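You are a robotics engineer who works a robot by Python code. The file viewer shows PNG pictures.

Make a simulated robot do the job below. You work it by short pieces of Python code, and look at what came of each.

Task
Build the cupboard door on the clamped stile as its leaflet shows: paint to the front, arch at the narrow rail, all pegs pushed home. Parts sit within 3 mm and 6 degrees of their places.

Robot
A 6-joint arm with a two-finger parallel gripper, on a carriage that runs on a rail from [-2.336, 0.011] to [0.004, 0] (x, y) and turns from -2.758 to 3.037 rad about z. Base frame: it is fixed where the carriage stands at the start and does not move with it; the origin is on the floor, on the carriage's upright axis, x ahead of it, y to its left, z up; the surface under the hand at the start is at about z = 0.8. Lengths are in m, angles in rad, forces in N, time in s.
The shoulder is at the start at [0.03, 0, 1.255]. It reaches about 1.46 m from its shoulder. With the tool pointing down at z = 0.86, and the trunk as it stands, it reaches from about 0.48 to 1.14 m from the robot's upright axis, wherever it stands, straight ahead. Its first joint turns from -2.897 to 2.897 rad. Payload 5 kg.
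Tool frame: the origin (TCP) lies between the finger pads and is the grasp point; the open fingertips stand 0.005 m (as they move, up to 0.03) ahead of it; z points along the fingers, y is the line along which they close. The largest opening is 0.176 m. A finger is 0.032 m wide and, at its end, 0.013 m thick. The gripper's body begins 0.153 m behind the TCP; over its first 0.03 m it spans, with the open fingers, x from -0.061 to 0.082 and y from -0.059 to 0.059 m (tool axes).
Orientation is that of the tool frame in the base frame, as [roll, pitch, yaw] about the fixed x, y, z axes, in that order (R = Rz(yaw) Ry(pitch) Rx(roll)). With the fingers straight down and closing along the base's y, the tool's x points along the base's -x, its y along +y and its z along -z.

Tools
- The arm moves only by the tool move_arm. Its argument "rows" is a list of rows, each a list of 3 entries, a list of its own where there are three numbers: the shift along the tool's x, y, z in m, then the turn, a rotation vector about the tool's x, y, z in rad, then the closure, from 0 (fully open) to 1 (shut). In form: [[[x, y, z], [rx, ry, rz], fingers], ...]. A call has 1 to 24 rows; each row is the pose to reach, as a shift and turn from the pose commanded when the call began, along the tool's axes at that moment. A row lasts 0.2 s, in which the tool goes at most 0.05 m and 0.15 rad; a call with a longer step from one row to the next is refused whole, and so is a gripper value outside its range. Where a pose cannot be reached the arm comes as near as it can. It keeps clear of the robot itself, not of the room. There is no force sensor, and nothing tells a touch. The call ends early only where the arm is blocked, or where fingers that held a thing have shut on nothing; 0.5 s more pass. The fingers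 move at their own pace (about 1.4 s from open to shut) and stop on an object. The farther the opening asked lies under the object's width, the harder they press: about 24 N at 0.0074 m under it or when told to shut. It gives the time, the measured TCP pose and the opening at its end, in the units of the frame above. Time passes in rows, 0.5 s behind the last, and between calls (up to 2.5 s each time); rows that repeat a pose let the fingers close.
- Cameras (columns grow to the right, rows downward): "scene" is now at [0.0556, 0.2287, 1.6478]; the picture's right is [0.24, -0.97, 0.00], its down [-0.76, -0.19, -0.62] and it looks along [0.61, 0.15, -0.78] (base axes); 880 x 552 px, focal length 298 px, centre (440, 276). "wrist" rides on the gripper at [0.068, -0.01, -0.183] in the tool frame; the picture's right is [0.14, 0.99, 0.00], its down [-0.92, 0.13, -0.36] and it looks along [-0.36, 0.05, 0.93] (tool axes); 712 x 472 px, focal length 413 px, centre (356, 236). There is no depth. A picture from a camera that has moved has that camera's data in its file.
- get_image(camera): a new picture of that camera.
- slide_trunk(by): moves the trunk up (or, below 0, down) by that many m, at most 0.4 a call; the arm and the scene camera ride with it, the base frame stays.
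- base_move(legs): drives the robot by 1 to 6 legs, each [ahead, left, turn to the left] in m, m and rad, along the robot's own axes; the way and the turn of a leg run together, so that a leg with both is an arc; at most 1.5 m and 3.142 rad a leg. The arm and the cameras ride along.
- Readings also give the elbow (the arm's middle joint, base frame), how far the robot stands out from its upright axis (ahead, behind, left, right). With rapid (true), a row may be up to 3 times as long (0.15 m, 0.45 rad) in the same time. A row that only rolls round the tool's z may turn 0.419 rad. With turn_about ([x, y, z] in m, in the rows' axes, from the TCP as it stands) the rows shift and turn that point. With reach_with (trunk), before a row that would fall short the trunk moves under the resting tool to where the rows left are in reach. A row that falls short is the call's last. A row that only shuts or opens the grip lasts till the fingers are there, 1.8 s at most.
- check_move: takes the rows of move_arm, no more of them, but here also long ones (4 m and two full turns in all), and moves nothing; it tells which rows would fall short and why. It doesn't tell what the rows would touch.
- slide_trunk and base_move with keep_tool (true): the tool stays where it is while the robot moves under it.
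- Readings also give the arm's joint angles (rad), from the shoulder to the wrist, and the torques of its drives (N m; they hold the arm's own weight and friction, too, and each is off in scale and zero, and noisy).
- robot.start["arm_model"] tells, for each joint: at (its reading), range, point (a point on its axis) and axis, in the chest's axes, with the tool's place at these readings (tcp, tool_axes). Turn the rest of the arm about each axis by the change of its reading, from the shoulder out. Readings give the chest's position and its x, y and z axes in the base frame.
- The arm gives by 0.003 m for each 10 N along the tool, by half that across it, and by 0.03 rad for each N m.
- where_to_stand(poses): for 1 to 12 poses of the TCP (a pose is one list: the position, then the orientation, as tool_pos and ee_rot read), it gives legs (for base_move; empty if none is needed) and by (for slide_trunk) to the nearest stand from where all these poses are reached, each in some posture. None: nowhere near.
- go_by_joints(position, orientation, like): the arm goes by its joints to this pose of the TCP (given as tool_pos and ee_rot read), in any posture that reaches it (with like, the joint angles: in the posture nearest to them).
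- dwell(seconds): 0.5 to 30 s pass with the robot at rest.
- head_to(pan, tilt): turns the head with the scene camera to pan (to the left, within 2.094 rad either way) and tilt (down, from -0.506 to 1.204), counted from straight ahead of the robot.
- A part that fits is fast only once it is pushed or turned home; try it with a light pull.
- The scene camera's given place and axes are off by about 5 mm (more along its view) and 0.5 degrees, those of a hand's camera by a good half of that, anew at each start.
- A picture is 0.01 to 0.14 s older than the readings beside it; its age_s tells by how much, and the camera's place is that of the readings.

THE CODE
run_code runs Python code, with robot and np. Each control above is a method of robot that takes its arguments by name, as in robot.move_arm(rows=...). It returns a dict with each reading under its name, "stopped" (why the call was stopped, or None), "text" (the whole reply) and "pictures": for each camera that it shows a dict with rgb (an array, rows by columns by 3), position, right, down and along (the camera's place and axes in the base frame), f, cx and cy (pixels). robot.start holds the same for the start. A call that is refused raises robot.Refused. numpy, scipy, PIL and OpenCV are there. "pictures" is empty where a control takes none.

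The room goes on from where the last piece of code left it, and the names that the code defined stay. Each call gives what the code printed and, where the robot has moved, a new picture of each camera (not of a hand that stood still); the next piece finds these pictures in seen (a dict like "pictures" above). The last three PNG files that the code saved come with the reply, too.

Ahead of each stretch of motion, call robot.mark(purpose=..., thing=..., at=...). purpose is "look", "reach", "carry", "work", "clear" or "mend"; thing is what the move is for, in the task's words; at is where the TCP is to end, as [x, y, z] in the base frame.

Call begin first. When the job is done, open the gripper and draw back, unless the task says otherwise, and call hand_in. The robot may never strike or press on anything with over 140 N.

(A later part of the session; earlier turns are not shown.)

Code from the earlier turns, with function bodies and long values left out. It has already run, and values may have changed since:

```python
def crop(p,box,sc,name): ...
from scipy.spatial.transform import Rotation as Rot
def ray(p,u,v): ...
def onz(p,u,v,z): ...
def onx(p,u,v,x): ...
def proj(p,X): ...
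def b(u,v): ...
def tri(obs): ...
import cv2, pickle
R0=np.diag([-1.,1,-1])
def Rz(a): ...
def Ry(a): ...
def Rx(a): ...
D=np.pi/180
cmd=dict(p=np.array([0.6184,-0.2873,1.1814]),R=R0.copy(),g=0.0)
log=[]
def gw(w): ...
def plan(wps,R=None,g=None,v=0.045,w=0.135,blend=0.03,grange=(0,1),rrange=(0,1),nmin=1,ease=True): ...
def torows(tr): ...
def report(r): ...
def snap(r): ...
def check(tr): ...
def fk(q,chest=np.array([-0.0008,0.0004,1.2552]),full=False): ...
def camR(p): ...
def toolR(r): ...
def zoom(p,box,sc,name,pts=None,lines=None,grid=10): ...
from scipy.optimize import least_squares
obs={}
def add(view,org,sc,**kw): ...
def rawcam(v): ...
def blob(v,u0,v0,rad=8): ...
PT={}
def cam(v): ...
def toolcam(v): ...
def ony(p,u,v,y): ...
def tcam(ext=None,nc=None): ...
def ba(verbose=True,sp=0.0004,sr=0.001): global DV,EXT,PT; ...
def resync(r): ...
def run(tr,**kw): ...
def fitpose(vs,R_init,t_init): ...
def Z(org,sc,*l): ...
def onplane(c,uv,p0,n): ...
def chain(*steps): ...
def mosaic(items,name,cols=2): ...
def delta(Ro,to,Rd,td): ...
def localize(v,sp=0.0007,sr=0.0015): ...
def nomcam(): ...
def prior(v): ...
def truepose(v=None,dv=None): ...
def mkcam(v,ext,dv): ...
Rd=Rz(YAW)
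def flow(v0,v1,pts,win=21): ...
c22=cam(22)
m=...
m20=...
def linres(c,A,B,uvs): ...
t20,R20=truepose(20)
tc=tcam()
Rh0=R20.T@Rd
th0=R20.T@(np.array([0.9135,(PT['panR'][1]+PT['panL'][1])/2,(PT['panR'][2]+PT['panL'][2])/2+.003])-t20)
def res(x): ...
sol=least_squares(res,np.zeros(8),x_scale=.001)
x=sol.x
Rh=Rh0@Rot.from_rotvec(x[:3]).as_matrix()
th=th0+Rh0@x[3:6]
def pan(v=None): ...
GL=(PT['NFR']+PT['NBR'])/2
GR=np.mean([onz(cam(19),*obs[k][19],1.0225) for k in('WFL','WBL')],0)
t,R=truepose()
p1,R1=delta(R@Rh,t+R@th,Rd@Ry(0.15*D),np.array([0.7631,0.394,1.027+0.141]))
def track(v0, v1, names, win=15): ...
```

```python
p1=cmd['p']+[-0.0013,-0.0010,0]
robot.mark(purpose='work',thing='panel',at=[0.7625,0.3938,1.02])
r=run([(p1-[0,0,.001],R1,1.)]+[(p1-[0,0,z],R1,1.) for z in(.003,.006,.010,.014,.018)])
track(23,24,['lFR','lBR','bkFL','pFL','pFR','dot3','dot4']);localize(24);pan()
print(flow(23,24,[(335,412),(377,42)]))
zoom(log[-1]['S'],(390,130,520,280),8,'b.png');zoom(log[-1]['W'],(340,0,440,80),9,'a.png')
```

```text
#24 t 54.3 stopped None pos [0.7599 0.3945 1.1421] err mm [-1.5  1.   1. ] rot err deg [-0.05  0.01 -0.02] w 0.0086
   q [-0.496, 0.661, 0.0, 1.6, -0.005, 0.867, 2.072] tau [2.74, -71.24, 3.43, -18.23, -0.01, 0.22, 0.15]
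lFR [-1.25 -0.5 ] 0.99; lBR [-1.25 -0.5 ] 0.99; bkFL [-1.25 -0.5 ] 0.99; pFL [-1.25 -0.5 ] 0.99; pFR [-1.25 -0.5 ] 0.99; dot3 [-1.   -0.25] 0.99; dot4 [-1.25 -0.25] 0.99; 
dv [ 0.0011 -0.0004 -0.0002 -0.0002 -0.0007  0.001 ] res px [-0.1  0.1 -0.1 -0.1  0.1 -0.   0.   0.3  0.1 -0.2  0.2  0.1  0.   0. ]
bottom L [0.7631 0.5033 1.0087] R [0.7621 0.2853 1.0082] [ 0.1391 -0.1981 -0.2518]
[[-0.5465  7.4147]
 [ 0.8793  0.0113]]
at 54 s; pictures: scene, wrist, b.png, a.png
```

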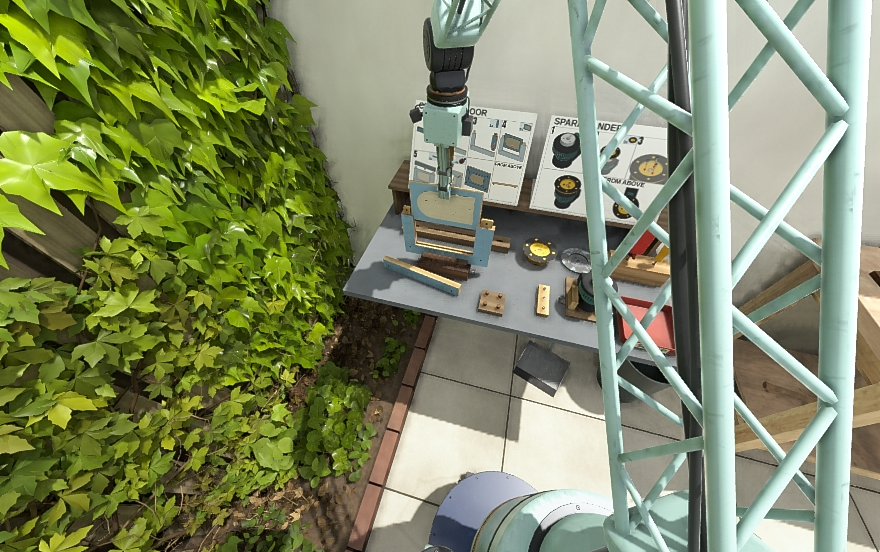

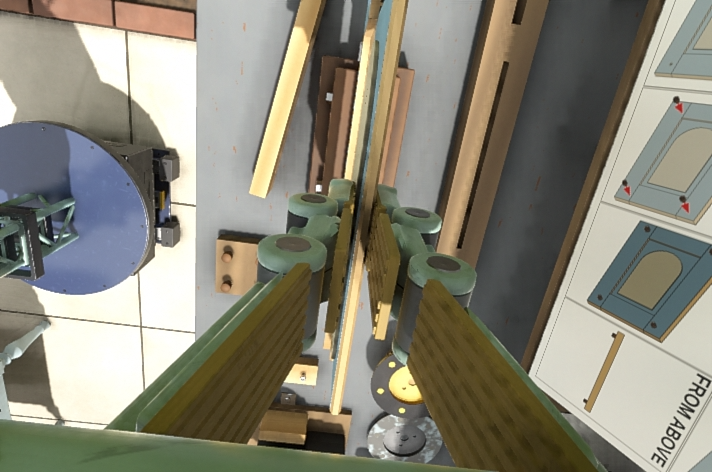

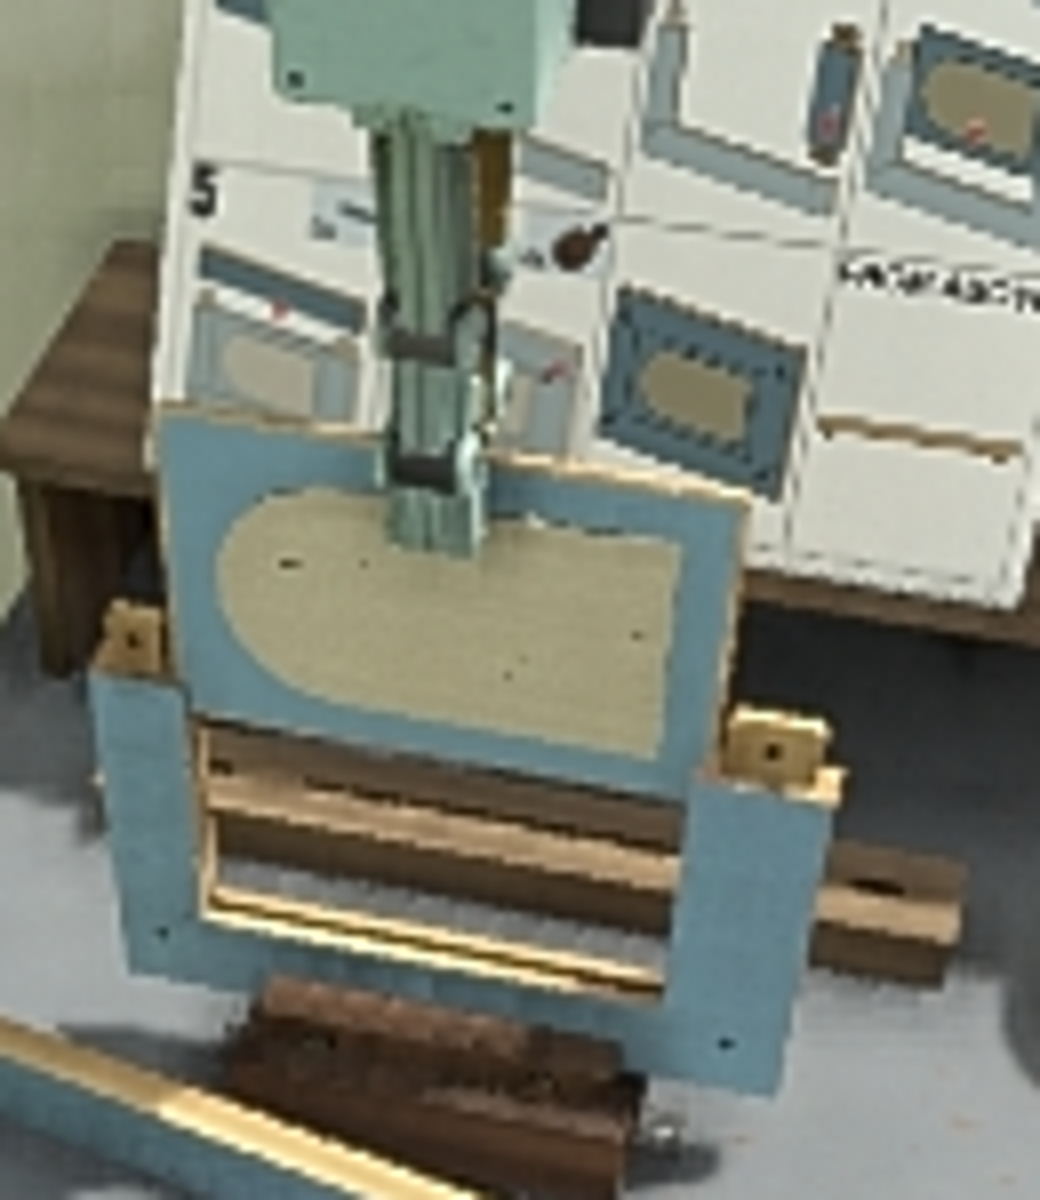

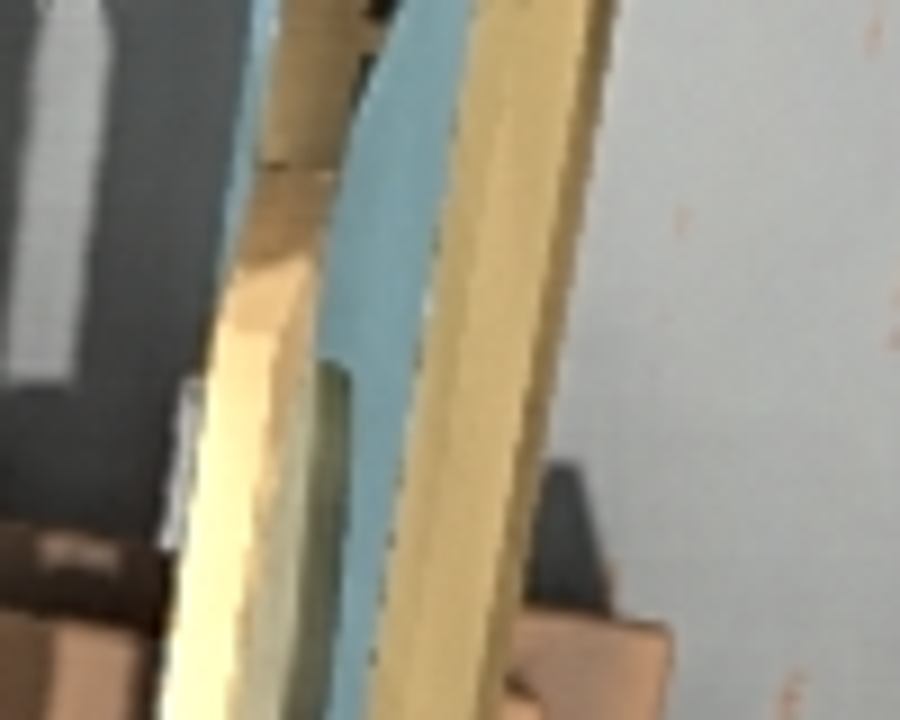

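```python
p=cmd['p'].copy();R1=Ry(0.1*D)@cmd['R']
pseat=p+[0.001,0,-0.1215]
r=run(chain(dict(wps=[pseat+[0,0,.012]],R=R1,v=0.014),dict(wps=[pseat-[0,0,.004]],v=0.005,ease=False)))
pan()
zoom(log[-1]['S'],(390,150,520,280),8,'b.png');zoom(log[-1]['W'],(340,0,440,80),9,'a.png')
```

```text
#25 t 57.1 stopped None pos [0.7606 0.3946 1.0233] err mm [-1.8  1.1  7.7] rot err deg [ 0.01 -0.27  0.04] w 0.0086
   q [-0.496, 0.78, 0.0, 1.658, -0.007, 0.689, 2.073] tau [1.34, -60.43, 3.04, -11.0, 0.07, -0.17, 0.17]
bottom L [0.7631 0.5039 0.8904] R [0.7621 0.2859 0.8898] [ 0.1501 -0.2696 -0.2636]
at 57 s; pictures: scene, wrist, b.png, a.png
```

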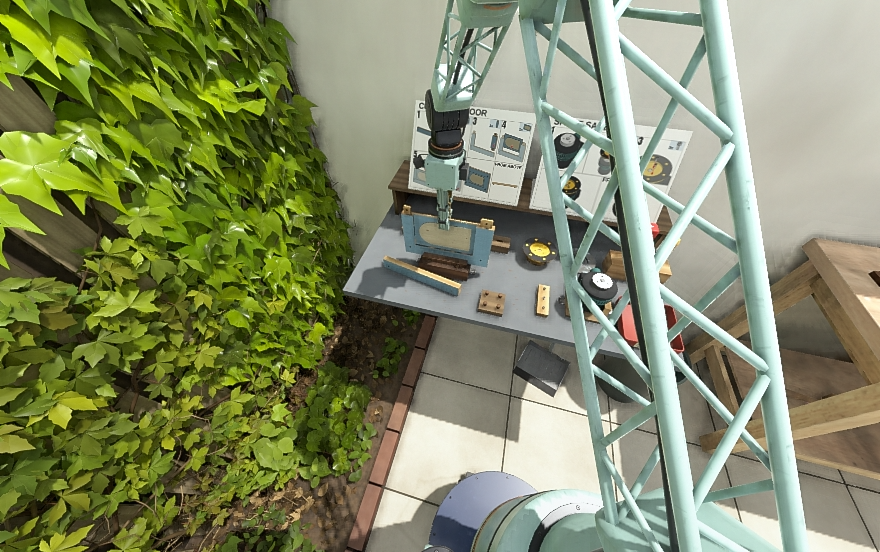

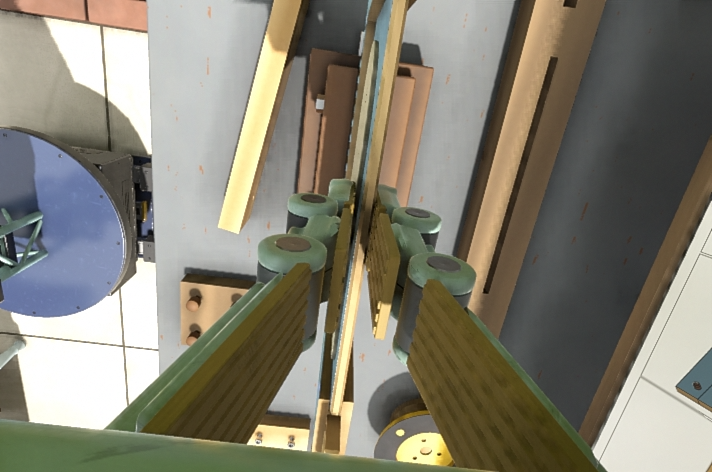

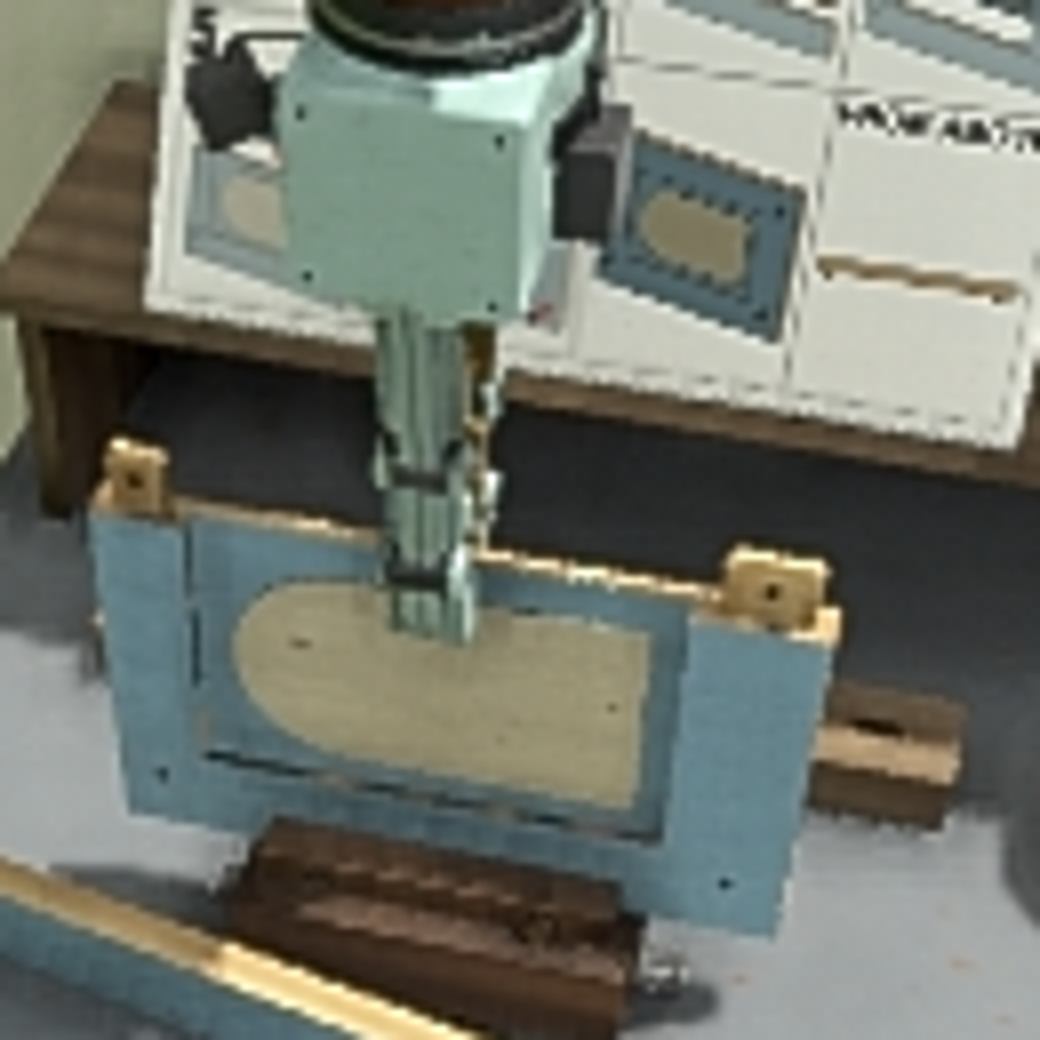

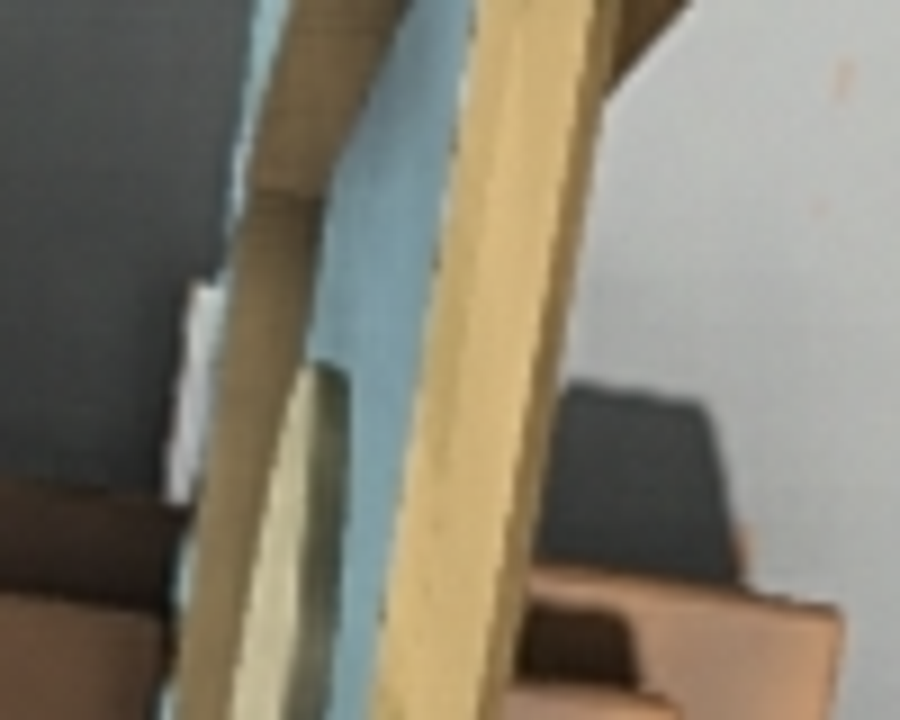

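```python
track(19,25,['lFR','lBR','dot1','dot2']);track(24,25,['bkFL','pFL']);localize(25);pan()
t,R=truepose();print('top',t+R@th)
Sx=log[22]['S']
C=[onx(Sx,*uv,0.754) for uv in Z((390,130),8,(152,275),(762,362),(178,600),(722,690))];print(np.array(C),np.linalg.norm(C[0]-C[1]),np.linalg.norm(C[0]-C[2]),np.linalg.norm(C[1]-C[3]))
print('groove floor',ony(cam(0),*obs['mL'][0],0.5043),ony(cam(1),335+350/8,370+540/8,0.5043),ony(cam(7),66.8,115+30,0.2845),ony(cam(4),275+965/7,20+500/7,0.2845))
mosaic([(cam(25),(300,370,380,450),8),(log[25]['S'],(440,220,493,273),12)],'a.png')
zoom(Sx,(400,155,500,225),13,'b.png')
```

```text
lFR [-1.25 -0.25] 0.99; lBR [-1.5  -0.25] 0.86; dot1 [ 5. -5.] 0.38; dot2 [-0.75  0.  ] 0.99; 
bkFL [-0.75 -0.25] 0.96; pFL [-1.25  0.  ] 0.98; 
dv [ 0.0008 -0.0002 -0.0002  0.0001 -0.0003  0.0007] res px [-0.  -0.1  0.3  0.1  0.1  0.  -0.2  0. ]
bottom L [0.7638 0.5037 0.8902] R [0.763  0.2857 0.8896] [ 0.1536 -0.2865 -0.2262]
top [0.7627 0.3943 1.0309]
[[0.754  0.4874 1.2058]
 [0.754  0.2795 1.2047]
 [0.754  0.4885 1.07  ]
 [0.754  0.2781 1.0681]] 0.2078425973841008 0.13590253726959722 0.13652363786453997
groove floor [0.764  0.5043 0.8884] [0.7645 0.5043 0.8882] [0.7631 0.2845 0.8898] [0.7393 0.2845 0.7075]
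at 57 s; pictures: a.png, b.png
```

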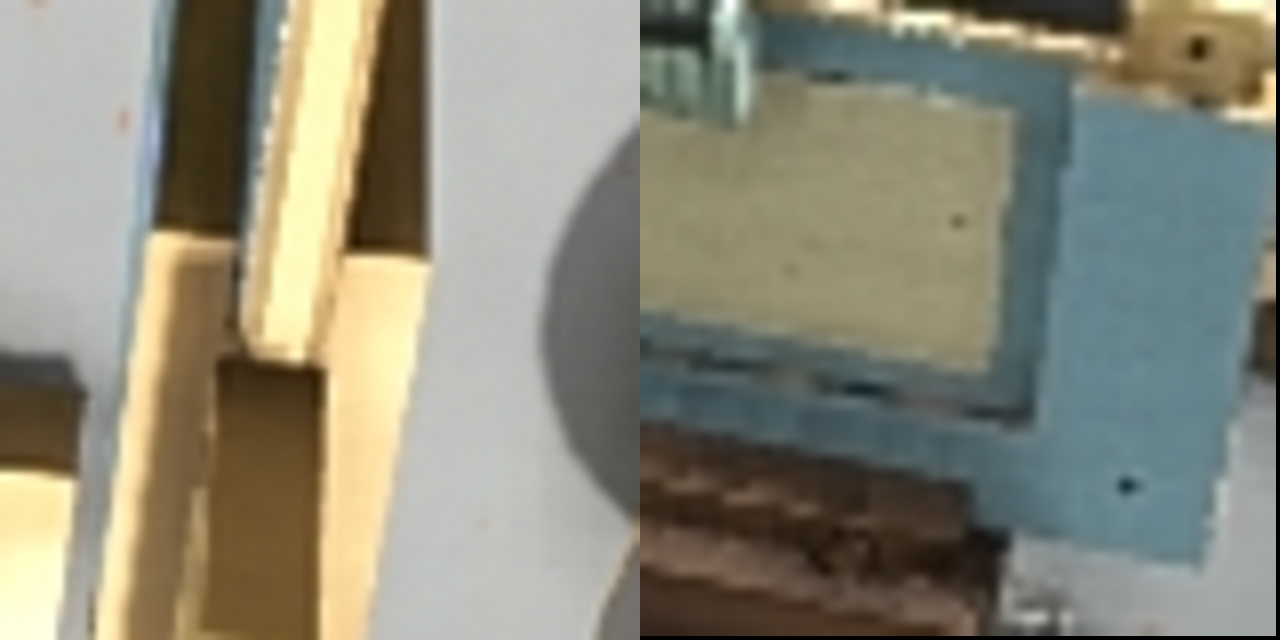

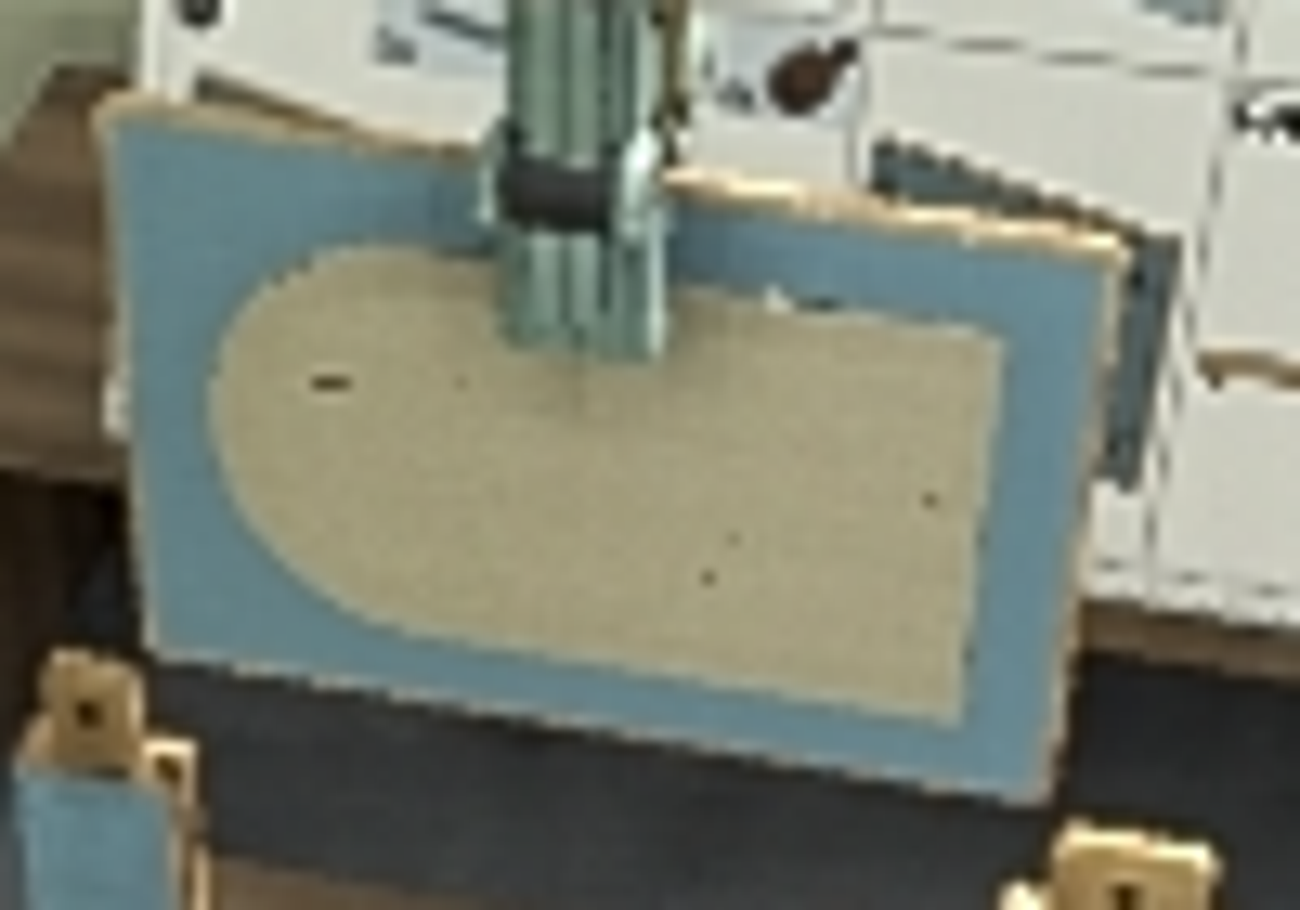

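```python
def release(p,w,R=None):
    R=cmd['R'] if R is None else R
    rows=[(p,R,cmd['g']),(p,R,gw(w))]
    r=robot.move_arm(rows=torows(rows));cmd.update(p=np.array(p),R=R,g=gw(w));print('release',r['stopped'],r['grip_width'])
    if r['stopped'] and 'measured one' in r['stopped']: resync(r)
    assert r['grip_width']>w-0.008
    return r
LC=np.mean([PT[k] for k in('lBR','lFR','lBL','lFL')],0);d=PT['lBL']+PT['lFL']-PT['lBR']-PT['lFR'];ya=-np.arctan2(d[0],d[1]);print(LC,ya/D)
RL=Rz(ya);Rg=RL@Ry(-2.3*D)@Rz(-90*D)@R0
tip=LC+RL@[0,-0.015,-0.026]+[0.0008,0,0];pg=tip-Rg[:,2]*0.029
robot.mark(purpose='clear',thing='panel',at=[0.762,0.394,1.085])
release(pseat+[0,0,.003],0.036)
robot.mark(purpose='reach',thing='second stile',at=pg.tolist())
pre=pg-Rg[:,2]*0.045
tr=plan([[0.762,0.397,1.095],pg-Rg[:,2]*0.245,pre],R=Rg,v=0.035,blend=0.03,rrange=(.15,.8))
check(tr);r=run(tr)
crop(log[-1]['W'],(0,0,712,472),2,'a.png')
```

```text
[0.6825 0.4584 0.8438] -11.599485879689514
release None 0.0358
12 rows; every row is in reach
#26 t 60.9 stopped None pos [0.6756 0.4446 0.8933] err mm [-1.8  0.3  1.6] rot err deg [0.01 0.32 0.15] w 0.0358
   q [-0.614, 0.887, 0.0, 1.806, -0.065, 0.426, 2.445] tau [0.73, -75.04, 2.48, -12.01, -0.4, 0.22, 0.19]
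at 61 s; pictures: scene, wrist, a.png
```

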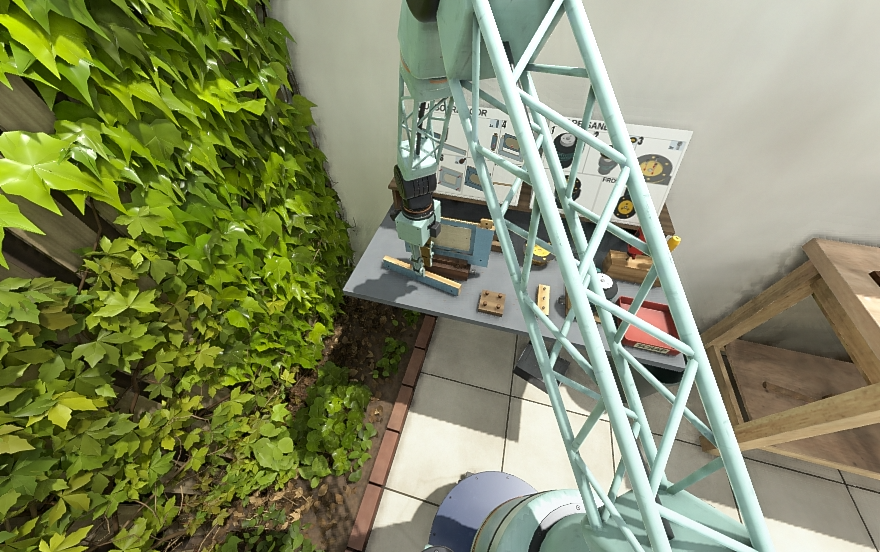

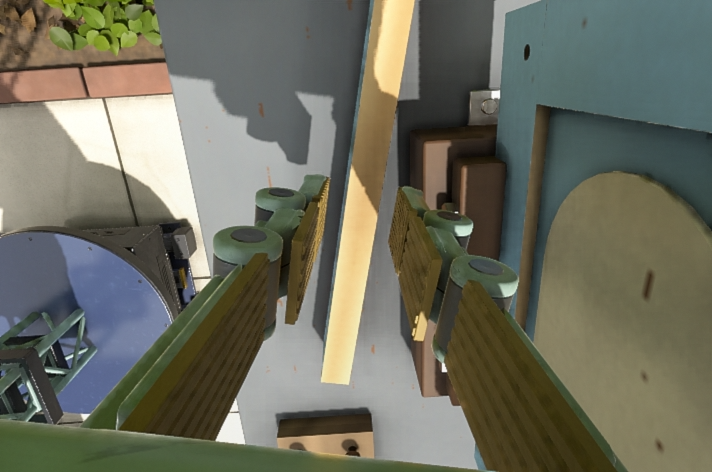

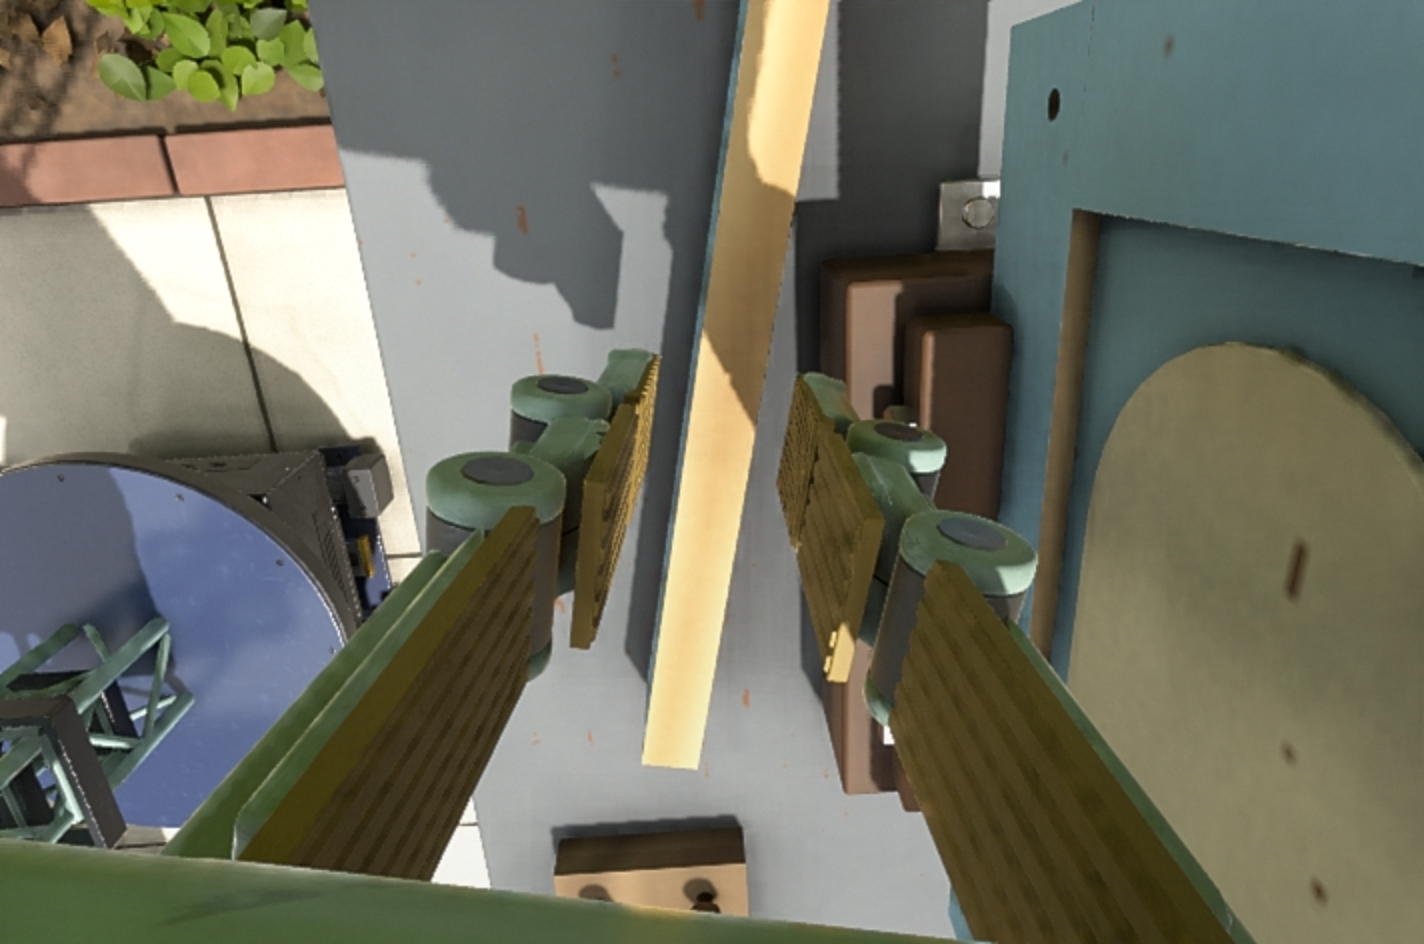

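```python
pg2=pg+[0.0007,0,-0.001]
r=run(plan([pg2],g=gw(0.031),v=0.016)+[(pg2,Rg,1.0)])
assert 0.017<r['grip_width']<0.0235 and np.linalg.norm(np.array(r['tool_pos'])-pg2)<0.004
Rt=Rd@Ry(-1.8*D)@Rz(-90*D)@R0
robot.mark(purpose='carry',thing='second stile',at=[0.7625,0.3718,1.071])
tr=chain(dict(wps=[pg2+[-0.003,0,0.03]],v=0.01,ease=False),dict(wps=[[0.675,0.385,1.135],[0.763,0.3718,1.135],[0.763,0.3718,1.110]],R=Rt,v=0.025,blend=0.035,rrange=(0,.7)))
check(tr);r=run(tr)
m=mosaic([(cam(26),(305,350,365,410),8),(cam(27),(300,380,360,440),8),(cam(28),(300,380,360,440),8),(cam(26),(360,0,420,60),8),(cam(27),(360,0,440,80),6),(cam(28),(360,0,440,80),6)],'a.png',cols=3)
crop(log[-1]['W'],(0,0,712,472),2,'b.png')
```

```text
#27 t 62.6 stopped None pos [0.6783 0.445  0.846 ] err mm [-1.5  1.   0.2] rot err deg [-0.08 -0.13 -0.08] w 0.0199
   q [-0.614, 0.949, 0.0, 1.798, -0.086, 0.365, 2.468] tau [1.72, -77.42, 2.23, -10.97, -0.28, 0.14, 0.13]
20 rows; every row is in reach
#28 t 67.1 stopped None pos [0.7622 0.3704 1.1115] err mm [-0.8 -1.4  1.5] rot err deg [-0.11  0.22  0.05] w 0.0199
   q [-0.475, 0.674, 0.0, 1.658, -0.017, 0.785, 2.061] tau [1.74, -70.22, 2.74, -18.03, -0.24, 0.16, 0.1]
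at 67 s; pictures: scene, wrist, a.png, b.png
```

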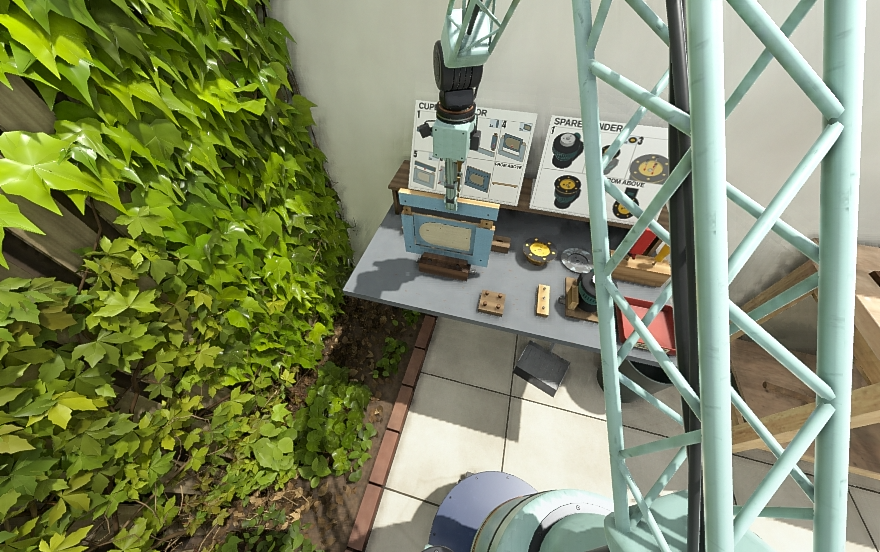

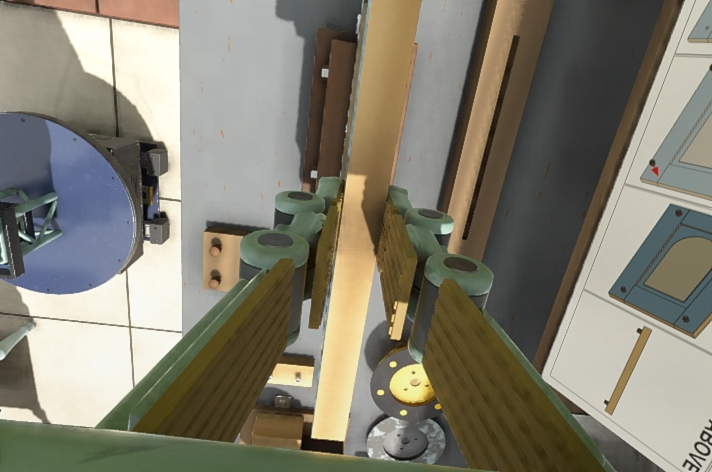

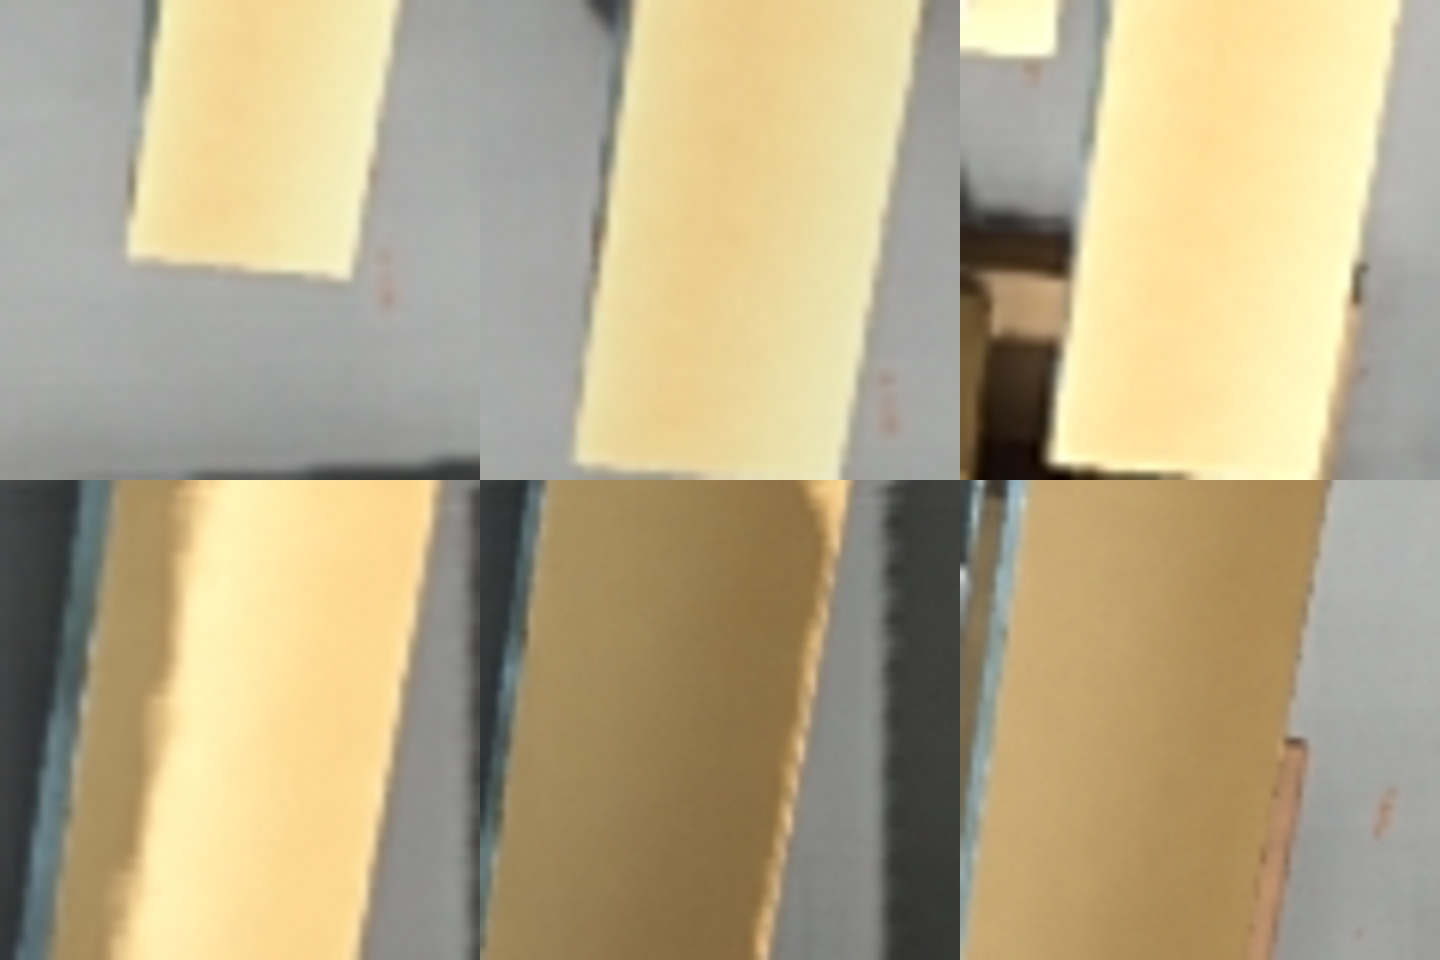

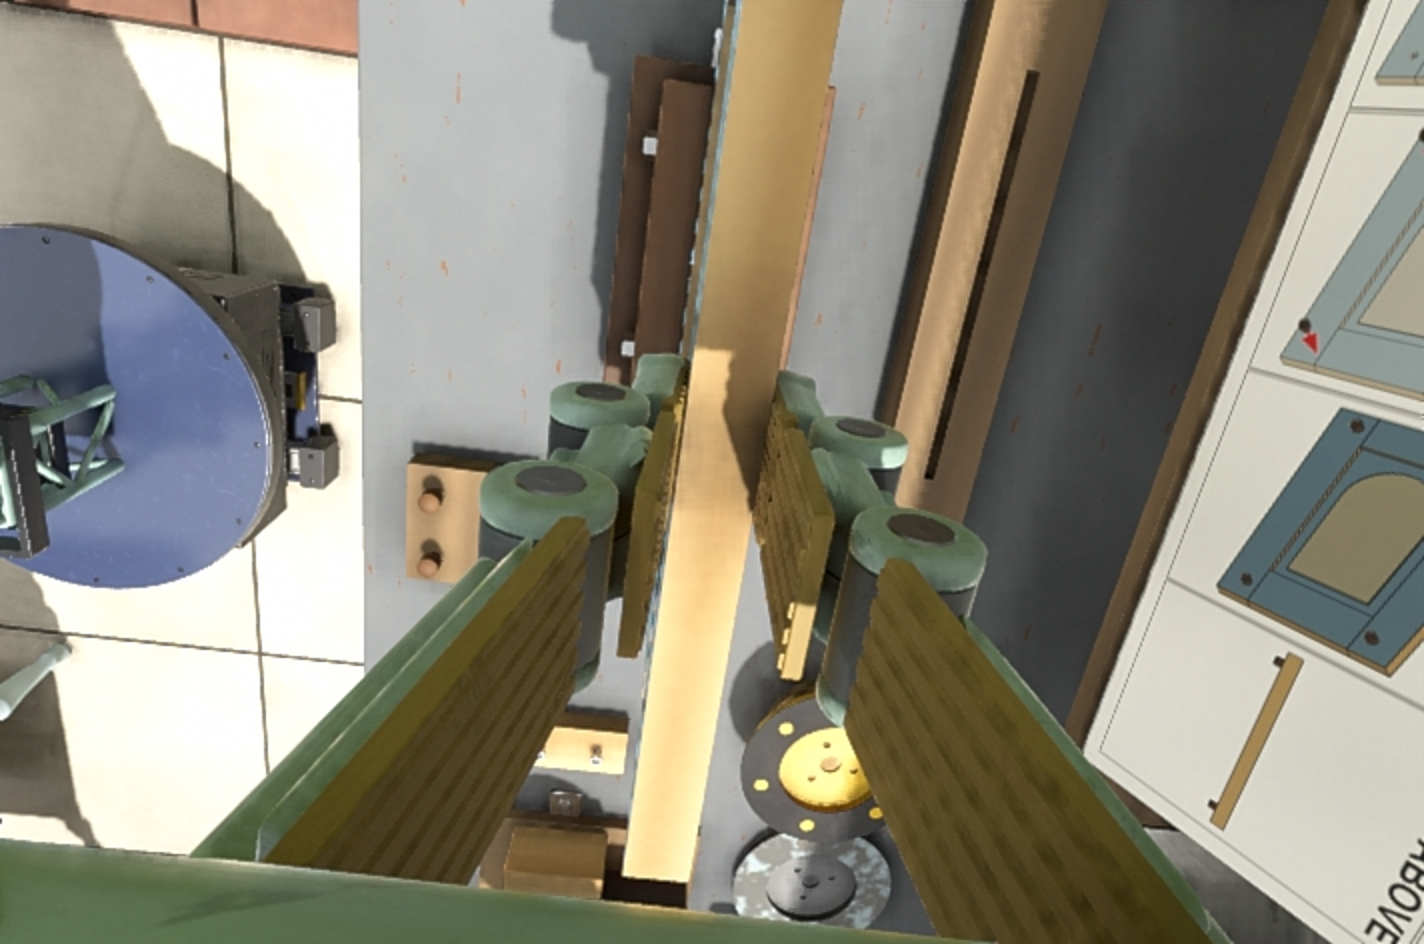

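```python
add(26,*m[0],lFR=(126,258),lBR=(351,280));add(27,*m[1],lFR=(574,464))
track(24,28,['bkFL','pFL','pFR'])
for k in (2,3,4): obs['dot%d'%k][28]=blob(28,*proj(cam(28),PT['dot%d'%k])[0],5)
for v in(26,27,28): localize(v)
t27,R27=truepose(27);tc=tcam()
Rh0=R27.T@RL;th0=R27.T@(LC-t27)
def res(x):
    R=Rh0@Rot.from_rotvec(x[:3]).as_matrix();t=th0+Rh0@x[3:6];h=.0101
    F=lambda *p:t+R@np.array(p)
    o=[linres(tc,F(-h,.1,0),F(-h,-.1,0),np.r_[Z(*m[5],(1026,480),(966,955)),Z(*m[2],(1113,0))]),
       linres(tc,F(h,.1,0),F(h,-.1,0),np.r_[Z(*m[5],(1331,480),(1285,738)),Z(*m[2],(1402,0),(1320,475))]),
       linres(tc,F(-h,.1,-.045),F(-h,-.1,-.045),np.r_[Z(*m[5],(1008,480)),Z(*m[4],(528,480),(492,760))]),
       (proj(tc,F(-h,-.15,0))-Z(*m[2],(1053,463))).ravel()]
    return np.r_[np.concatenate(o)/.3,x[0]/.002,x[4]/.0005,x[5]/.0007]
sol=least_squares(res,np.zeros(6),x_scale=.001);x=sol.x;print(x,sol.fun.round(1))
Rh=Rh0@Rot.from_rotvec(x[:3]).as_matrix();th=th0+Rh0@x[3:6]
def sti(v=None):
    t,R=truepose(v);print('mouth L',t+R@(th+Rh@[0,.13,-.045]),'R',t+R@(th+Rh@[0,-.1225,-.045]),Rot.from_matrix(R@Rh).as_rotvec()/D)
sti()
print('wide rail top',np.mean([onz(cam(25),*uv,1.0238) for uv in Z((300,370),8,(150,230),(432,259))],0))
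zoom(log[-1]['S'],(390,170,520,280),9,'b.png')
```

```text
bkFL [-0.25  0.75] 0.99; pFL [-0.75  0.75] 0.99; pFR [-0.75  1.  ] 0.99; 
dv [ 0.001   0.0001 -0.0001  0.0001 -0.0002  0.0005] res px [ 0.2  0.  -0.  -0.1]
dv [ 0.001  -0.0005  0.0003 -0.0002  0.      0.0006] res px [0.1 0.1]
dv [ 0.0004  0.0006 -0.0002  0.0011 -0.0002  0.001 ] res px [-0.  -0.2  0.2 -0.  -0.   0.1 -0.  -0.1  0.2  0.2 -0.3 -0.1]
[-0.0014 -0.0171 -0.0006 -0.0001 -0.0004 -0.0007] [-0.3 -2.8  0.4  1.2  1.6  0.8  0.2  0.2  0.2 -0.6 -0.8 -0.5 -0.7 -0.7 -1. ]
mouth L [0.7627 0.5147 1.0624] R [0.7621 0.2622 1.0624] [-0.0094 -0.2216 -0.1434]
wide rail top [0.7627 0.2919 1.0238]
at 67 s; pictures: b.png
```

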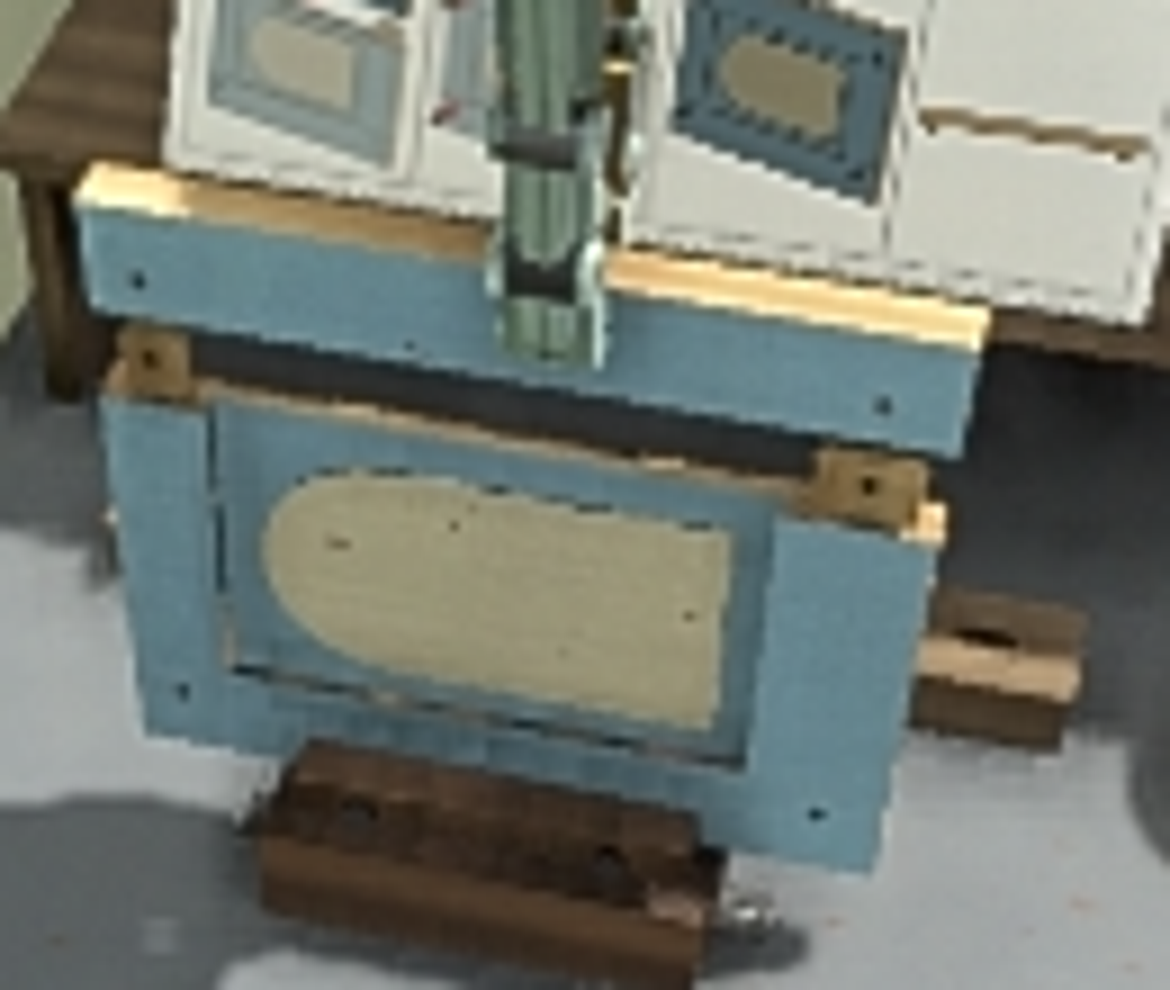

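```python
t,R=truepose()
p1,R1=delta(R@Rh,t+R@th,Rd,np.array([0.7630,0.3866,1.0555+0.045]))
r=run(plan([p1],R=R1,v=0.004))
track(28,29,['bkFL','pFL','pFR','dot2','dot3','dot4']);localize(29);sti()
```

```text
#29 t 67.8 stopped None pos [0.7628 0.3739 1.1035] err mm [-1.   0.2  0.4] rot err deg [-0.07 -0.    0.29] w 0.0199
   q [-0.476, 0.684, 0.0, 1.655, -0.017, 0.782, 2.063] tau [-0.58, -72.41, 2.4, -17.51, -0.47, 0.26, 0.11]
bkFL [0.25 0.25] 0.99; pFL [0.   0.25] 0.99; pFR [0.   0.25] 0.99; dot2 [0.   0.25] 0.99; dot3 [0.   0.25] 0.99; dot4 [0.   0.25] 0.98; 
dv [-0.0001  0.0003  0.      0.0003  0.0002  0.0003] res px [ 0.  -0.2  0.2 -0.  -0.   0.1 -0.  -0.1  0.3  0.2 -0.5 -0.1]
mouth L [0.7633 0.5177 1.0543] R [0.7628 0.2652 1.055 ] [-0.1604 -0.065  -0.1086]
at 68 s; pictures: scene, wrist
```

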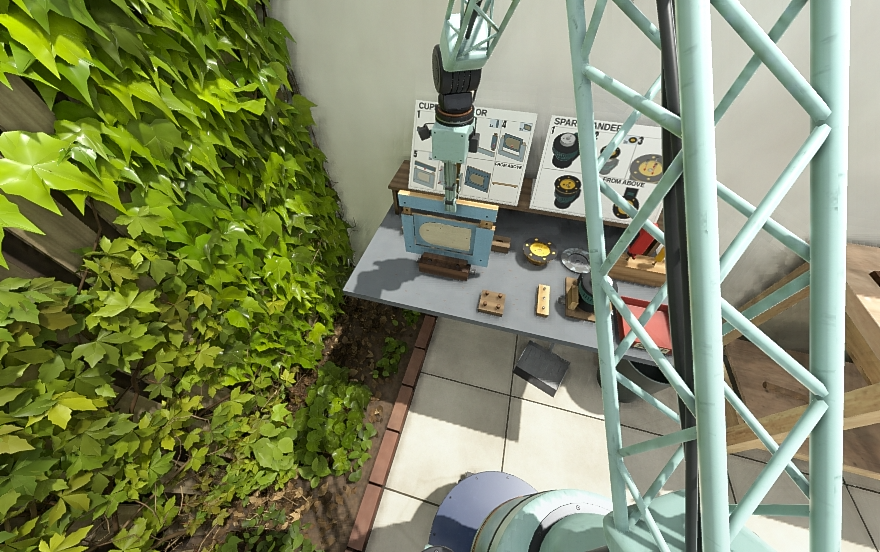

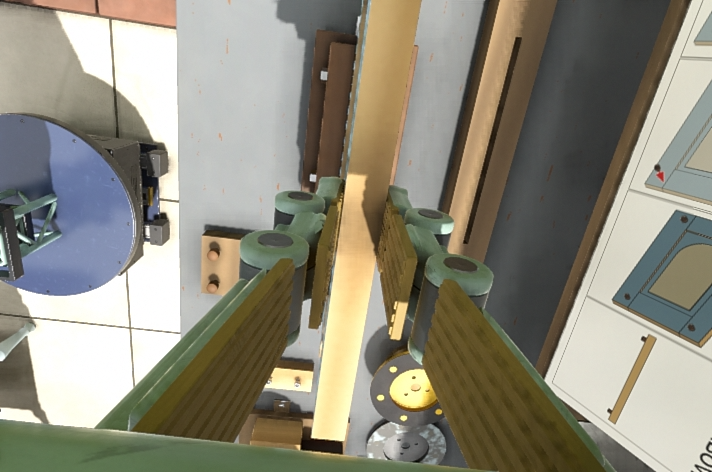

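```python
pseat=cmd['p']+[0,-0.0006,-0.031]
robot.mark(purpose='work',thing='second stile',at=pseat.tolist())
r=run([(pseat+[0,0,z],R1,1.) for z in(.029,.026,.022,.018,.013,.008,.004,0,-.003,-.006)])
track(29,30,['bkFL','pFL','pFR','dot2','dot3','dot4']);localize(30);sti()
zoom(log[-1]['S'],(390,170,520,280),9,'b.png')
mosaic([(cam(29),(300,385,360,445),8),(cam(30),(300,385,360,445),8),(cam(29),(350,0,430,80),6),(cam(30),(350,0,430,80),6)],'a.png')
```

```text
#30 t 69.9 stopped None pos [0.7616 0.3729 1.0713] err mm [-2.2 -0.2  5.2] rot err deg [-0.01  0.17  0.18] w 0.0199
   q [-0.475, 0.716, 0.0, 1.672, -0.017, 0.733, 2.063] tau [1.69, -62.55, 3.4, -14.27, -0.02, -0.13, -0.15]
bkFL [-1.   -0.25] 0.99; pFL [-1.   -0.25] 0.99; pFR [-1.   -0.25] 0.99; dot2 [-1.  -0.5] 0.98; dot3 [-1.   -0.25] 0.99; dot4 [-1.  -0.5] 0.99; 
dv [ 0.0008  0.0001  0.0003 -0.0004 -0.0011  0.0006] res px [ 0.1 -0.3  0.2 -0.1 -0.   0.2 -0.   0.1  0.3  0.2 -0.5 -0.1]
mouth L [0.7628 0.5163 1.0227] R [0.7622 0.2638 1.0231] [-0.0808 -0.0379 -0.1216]
at 70 s; pictures: scene, wrist, b.png, a.png
```

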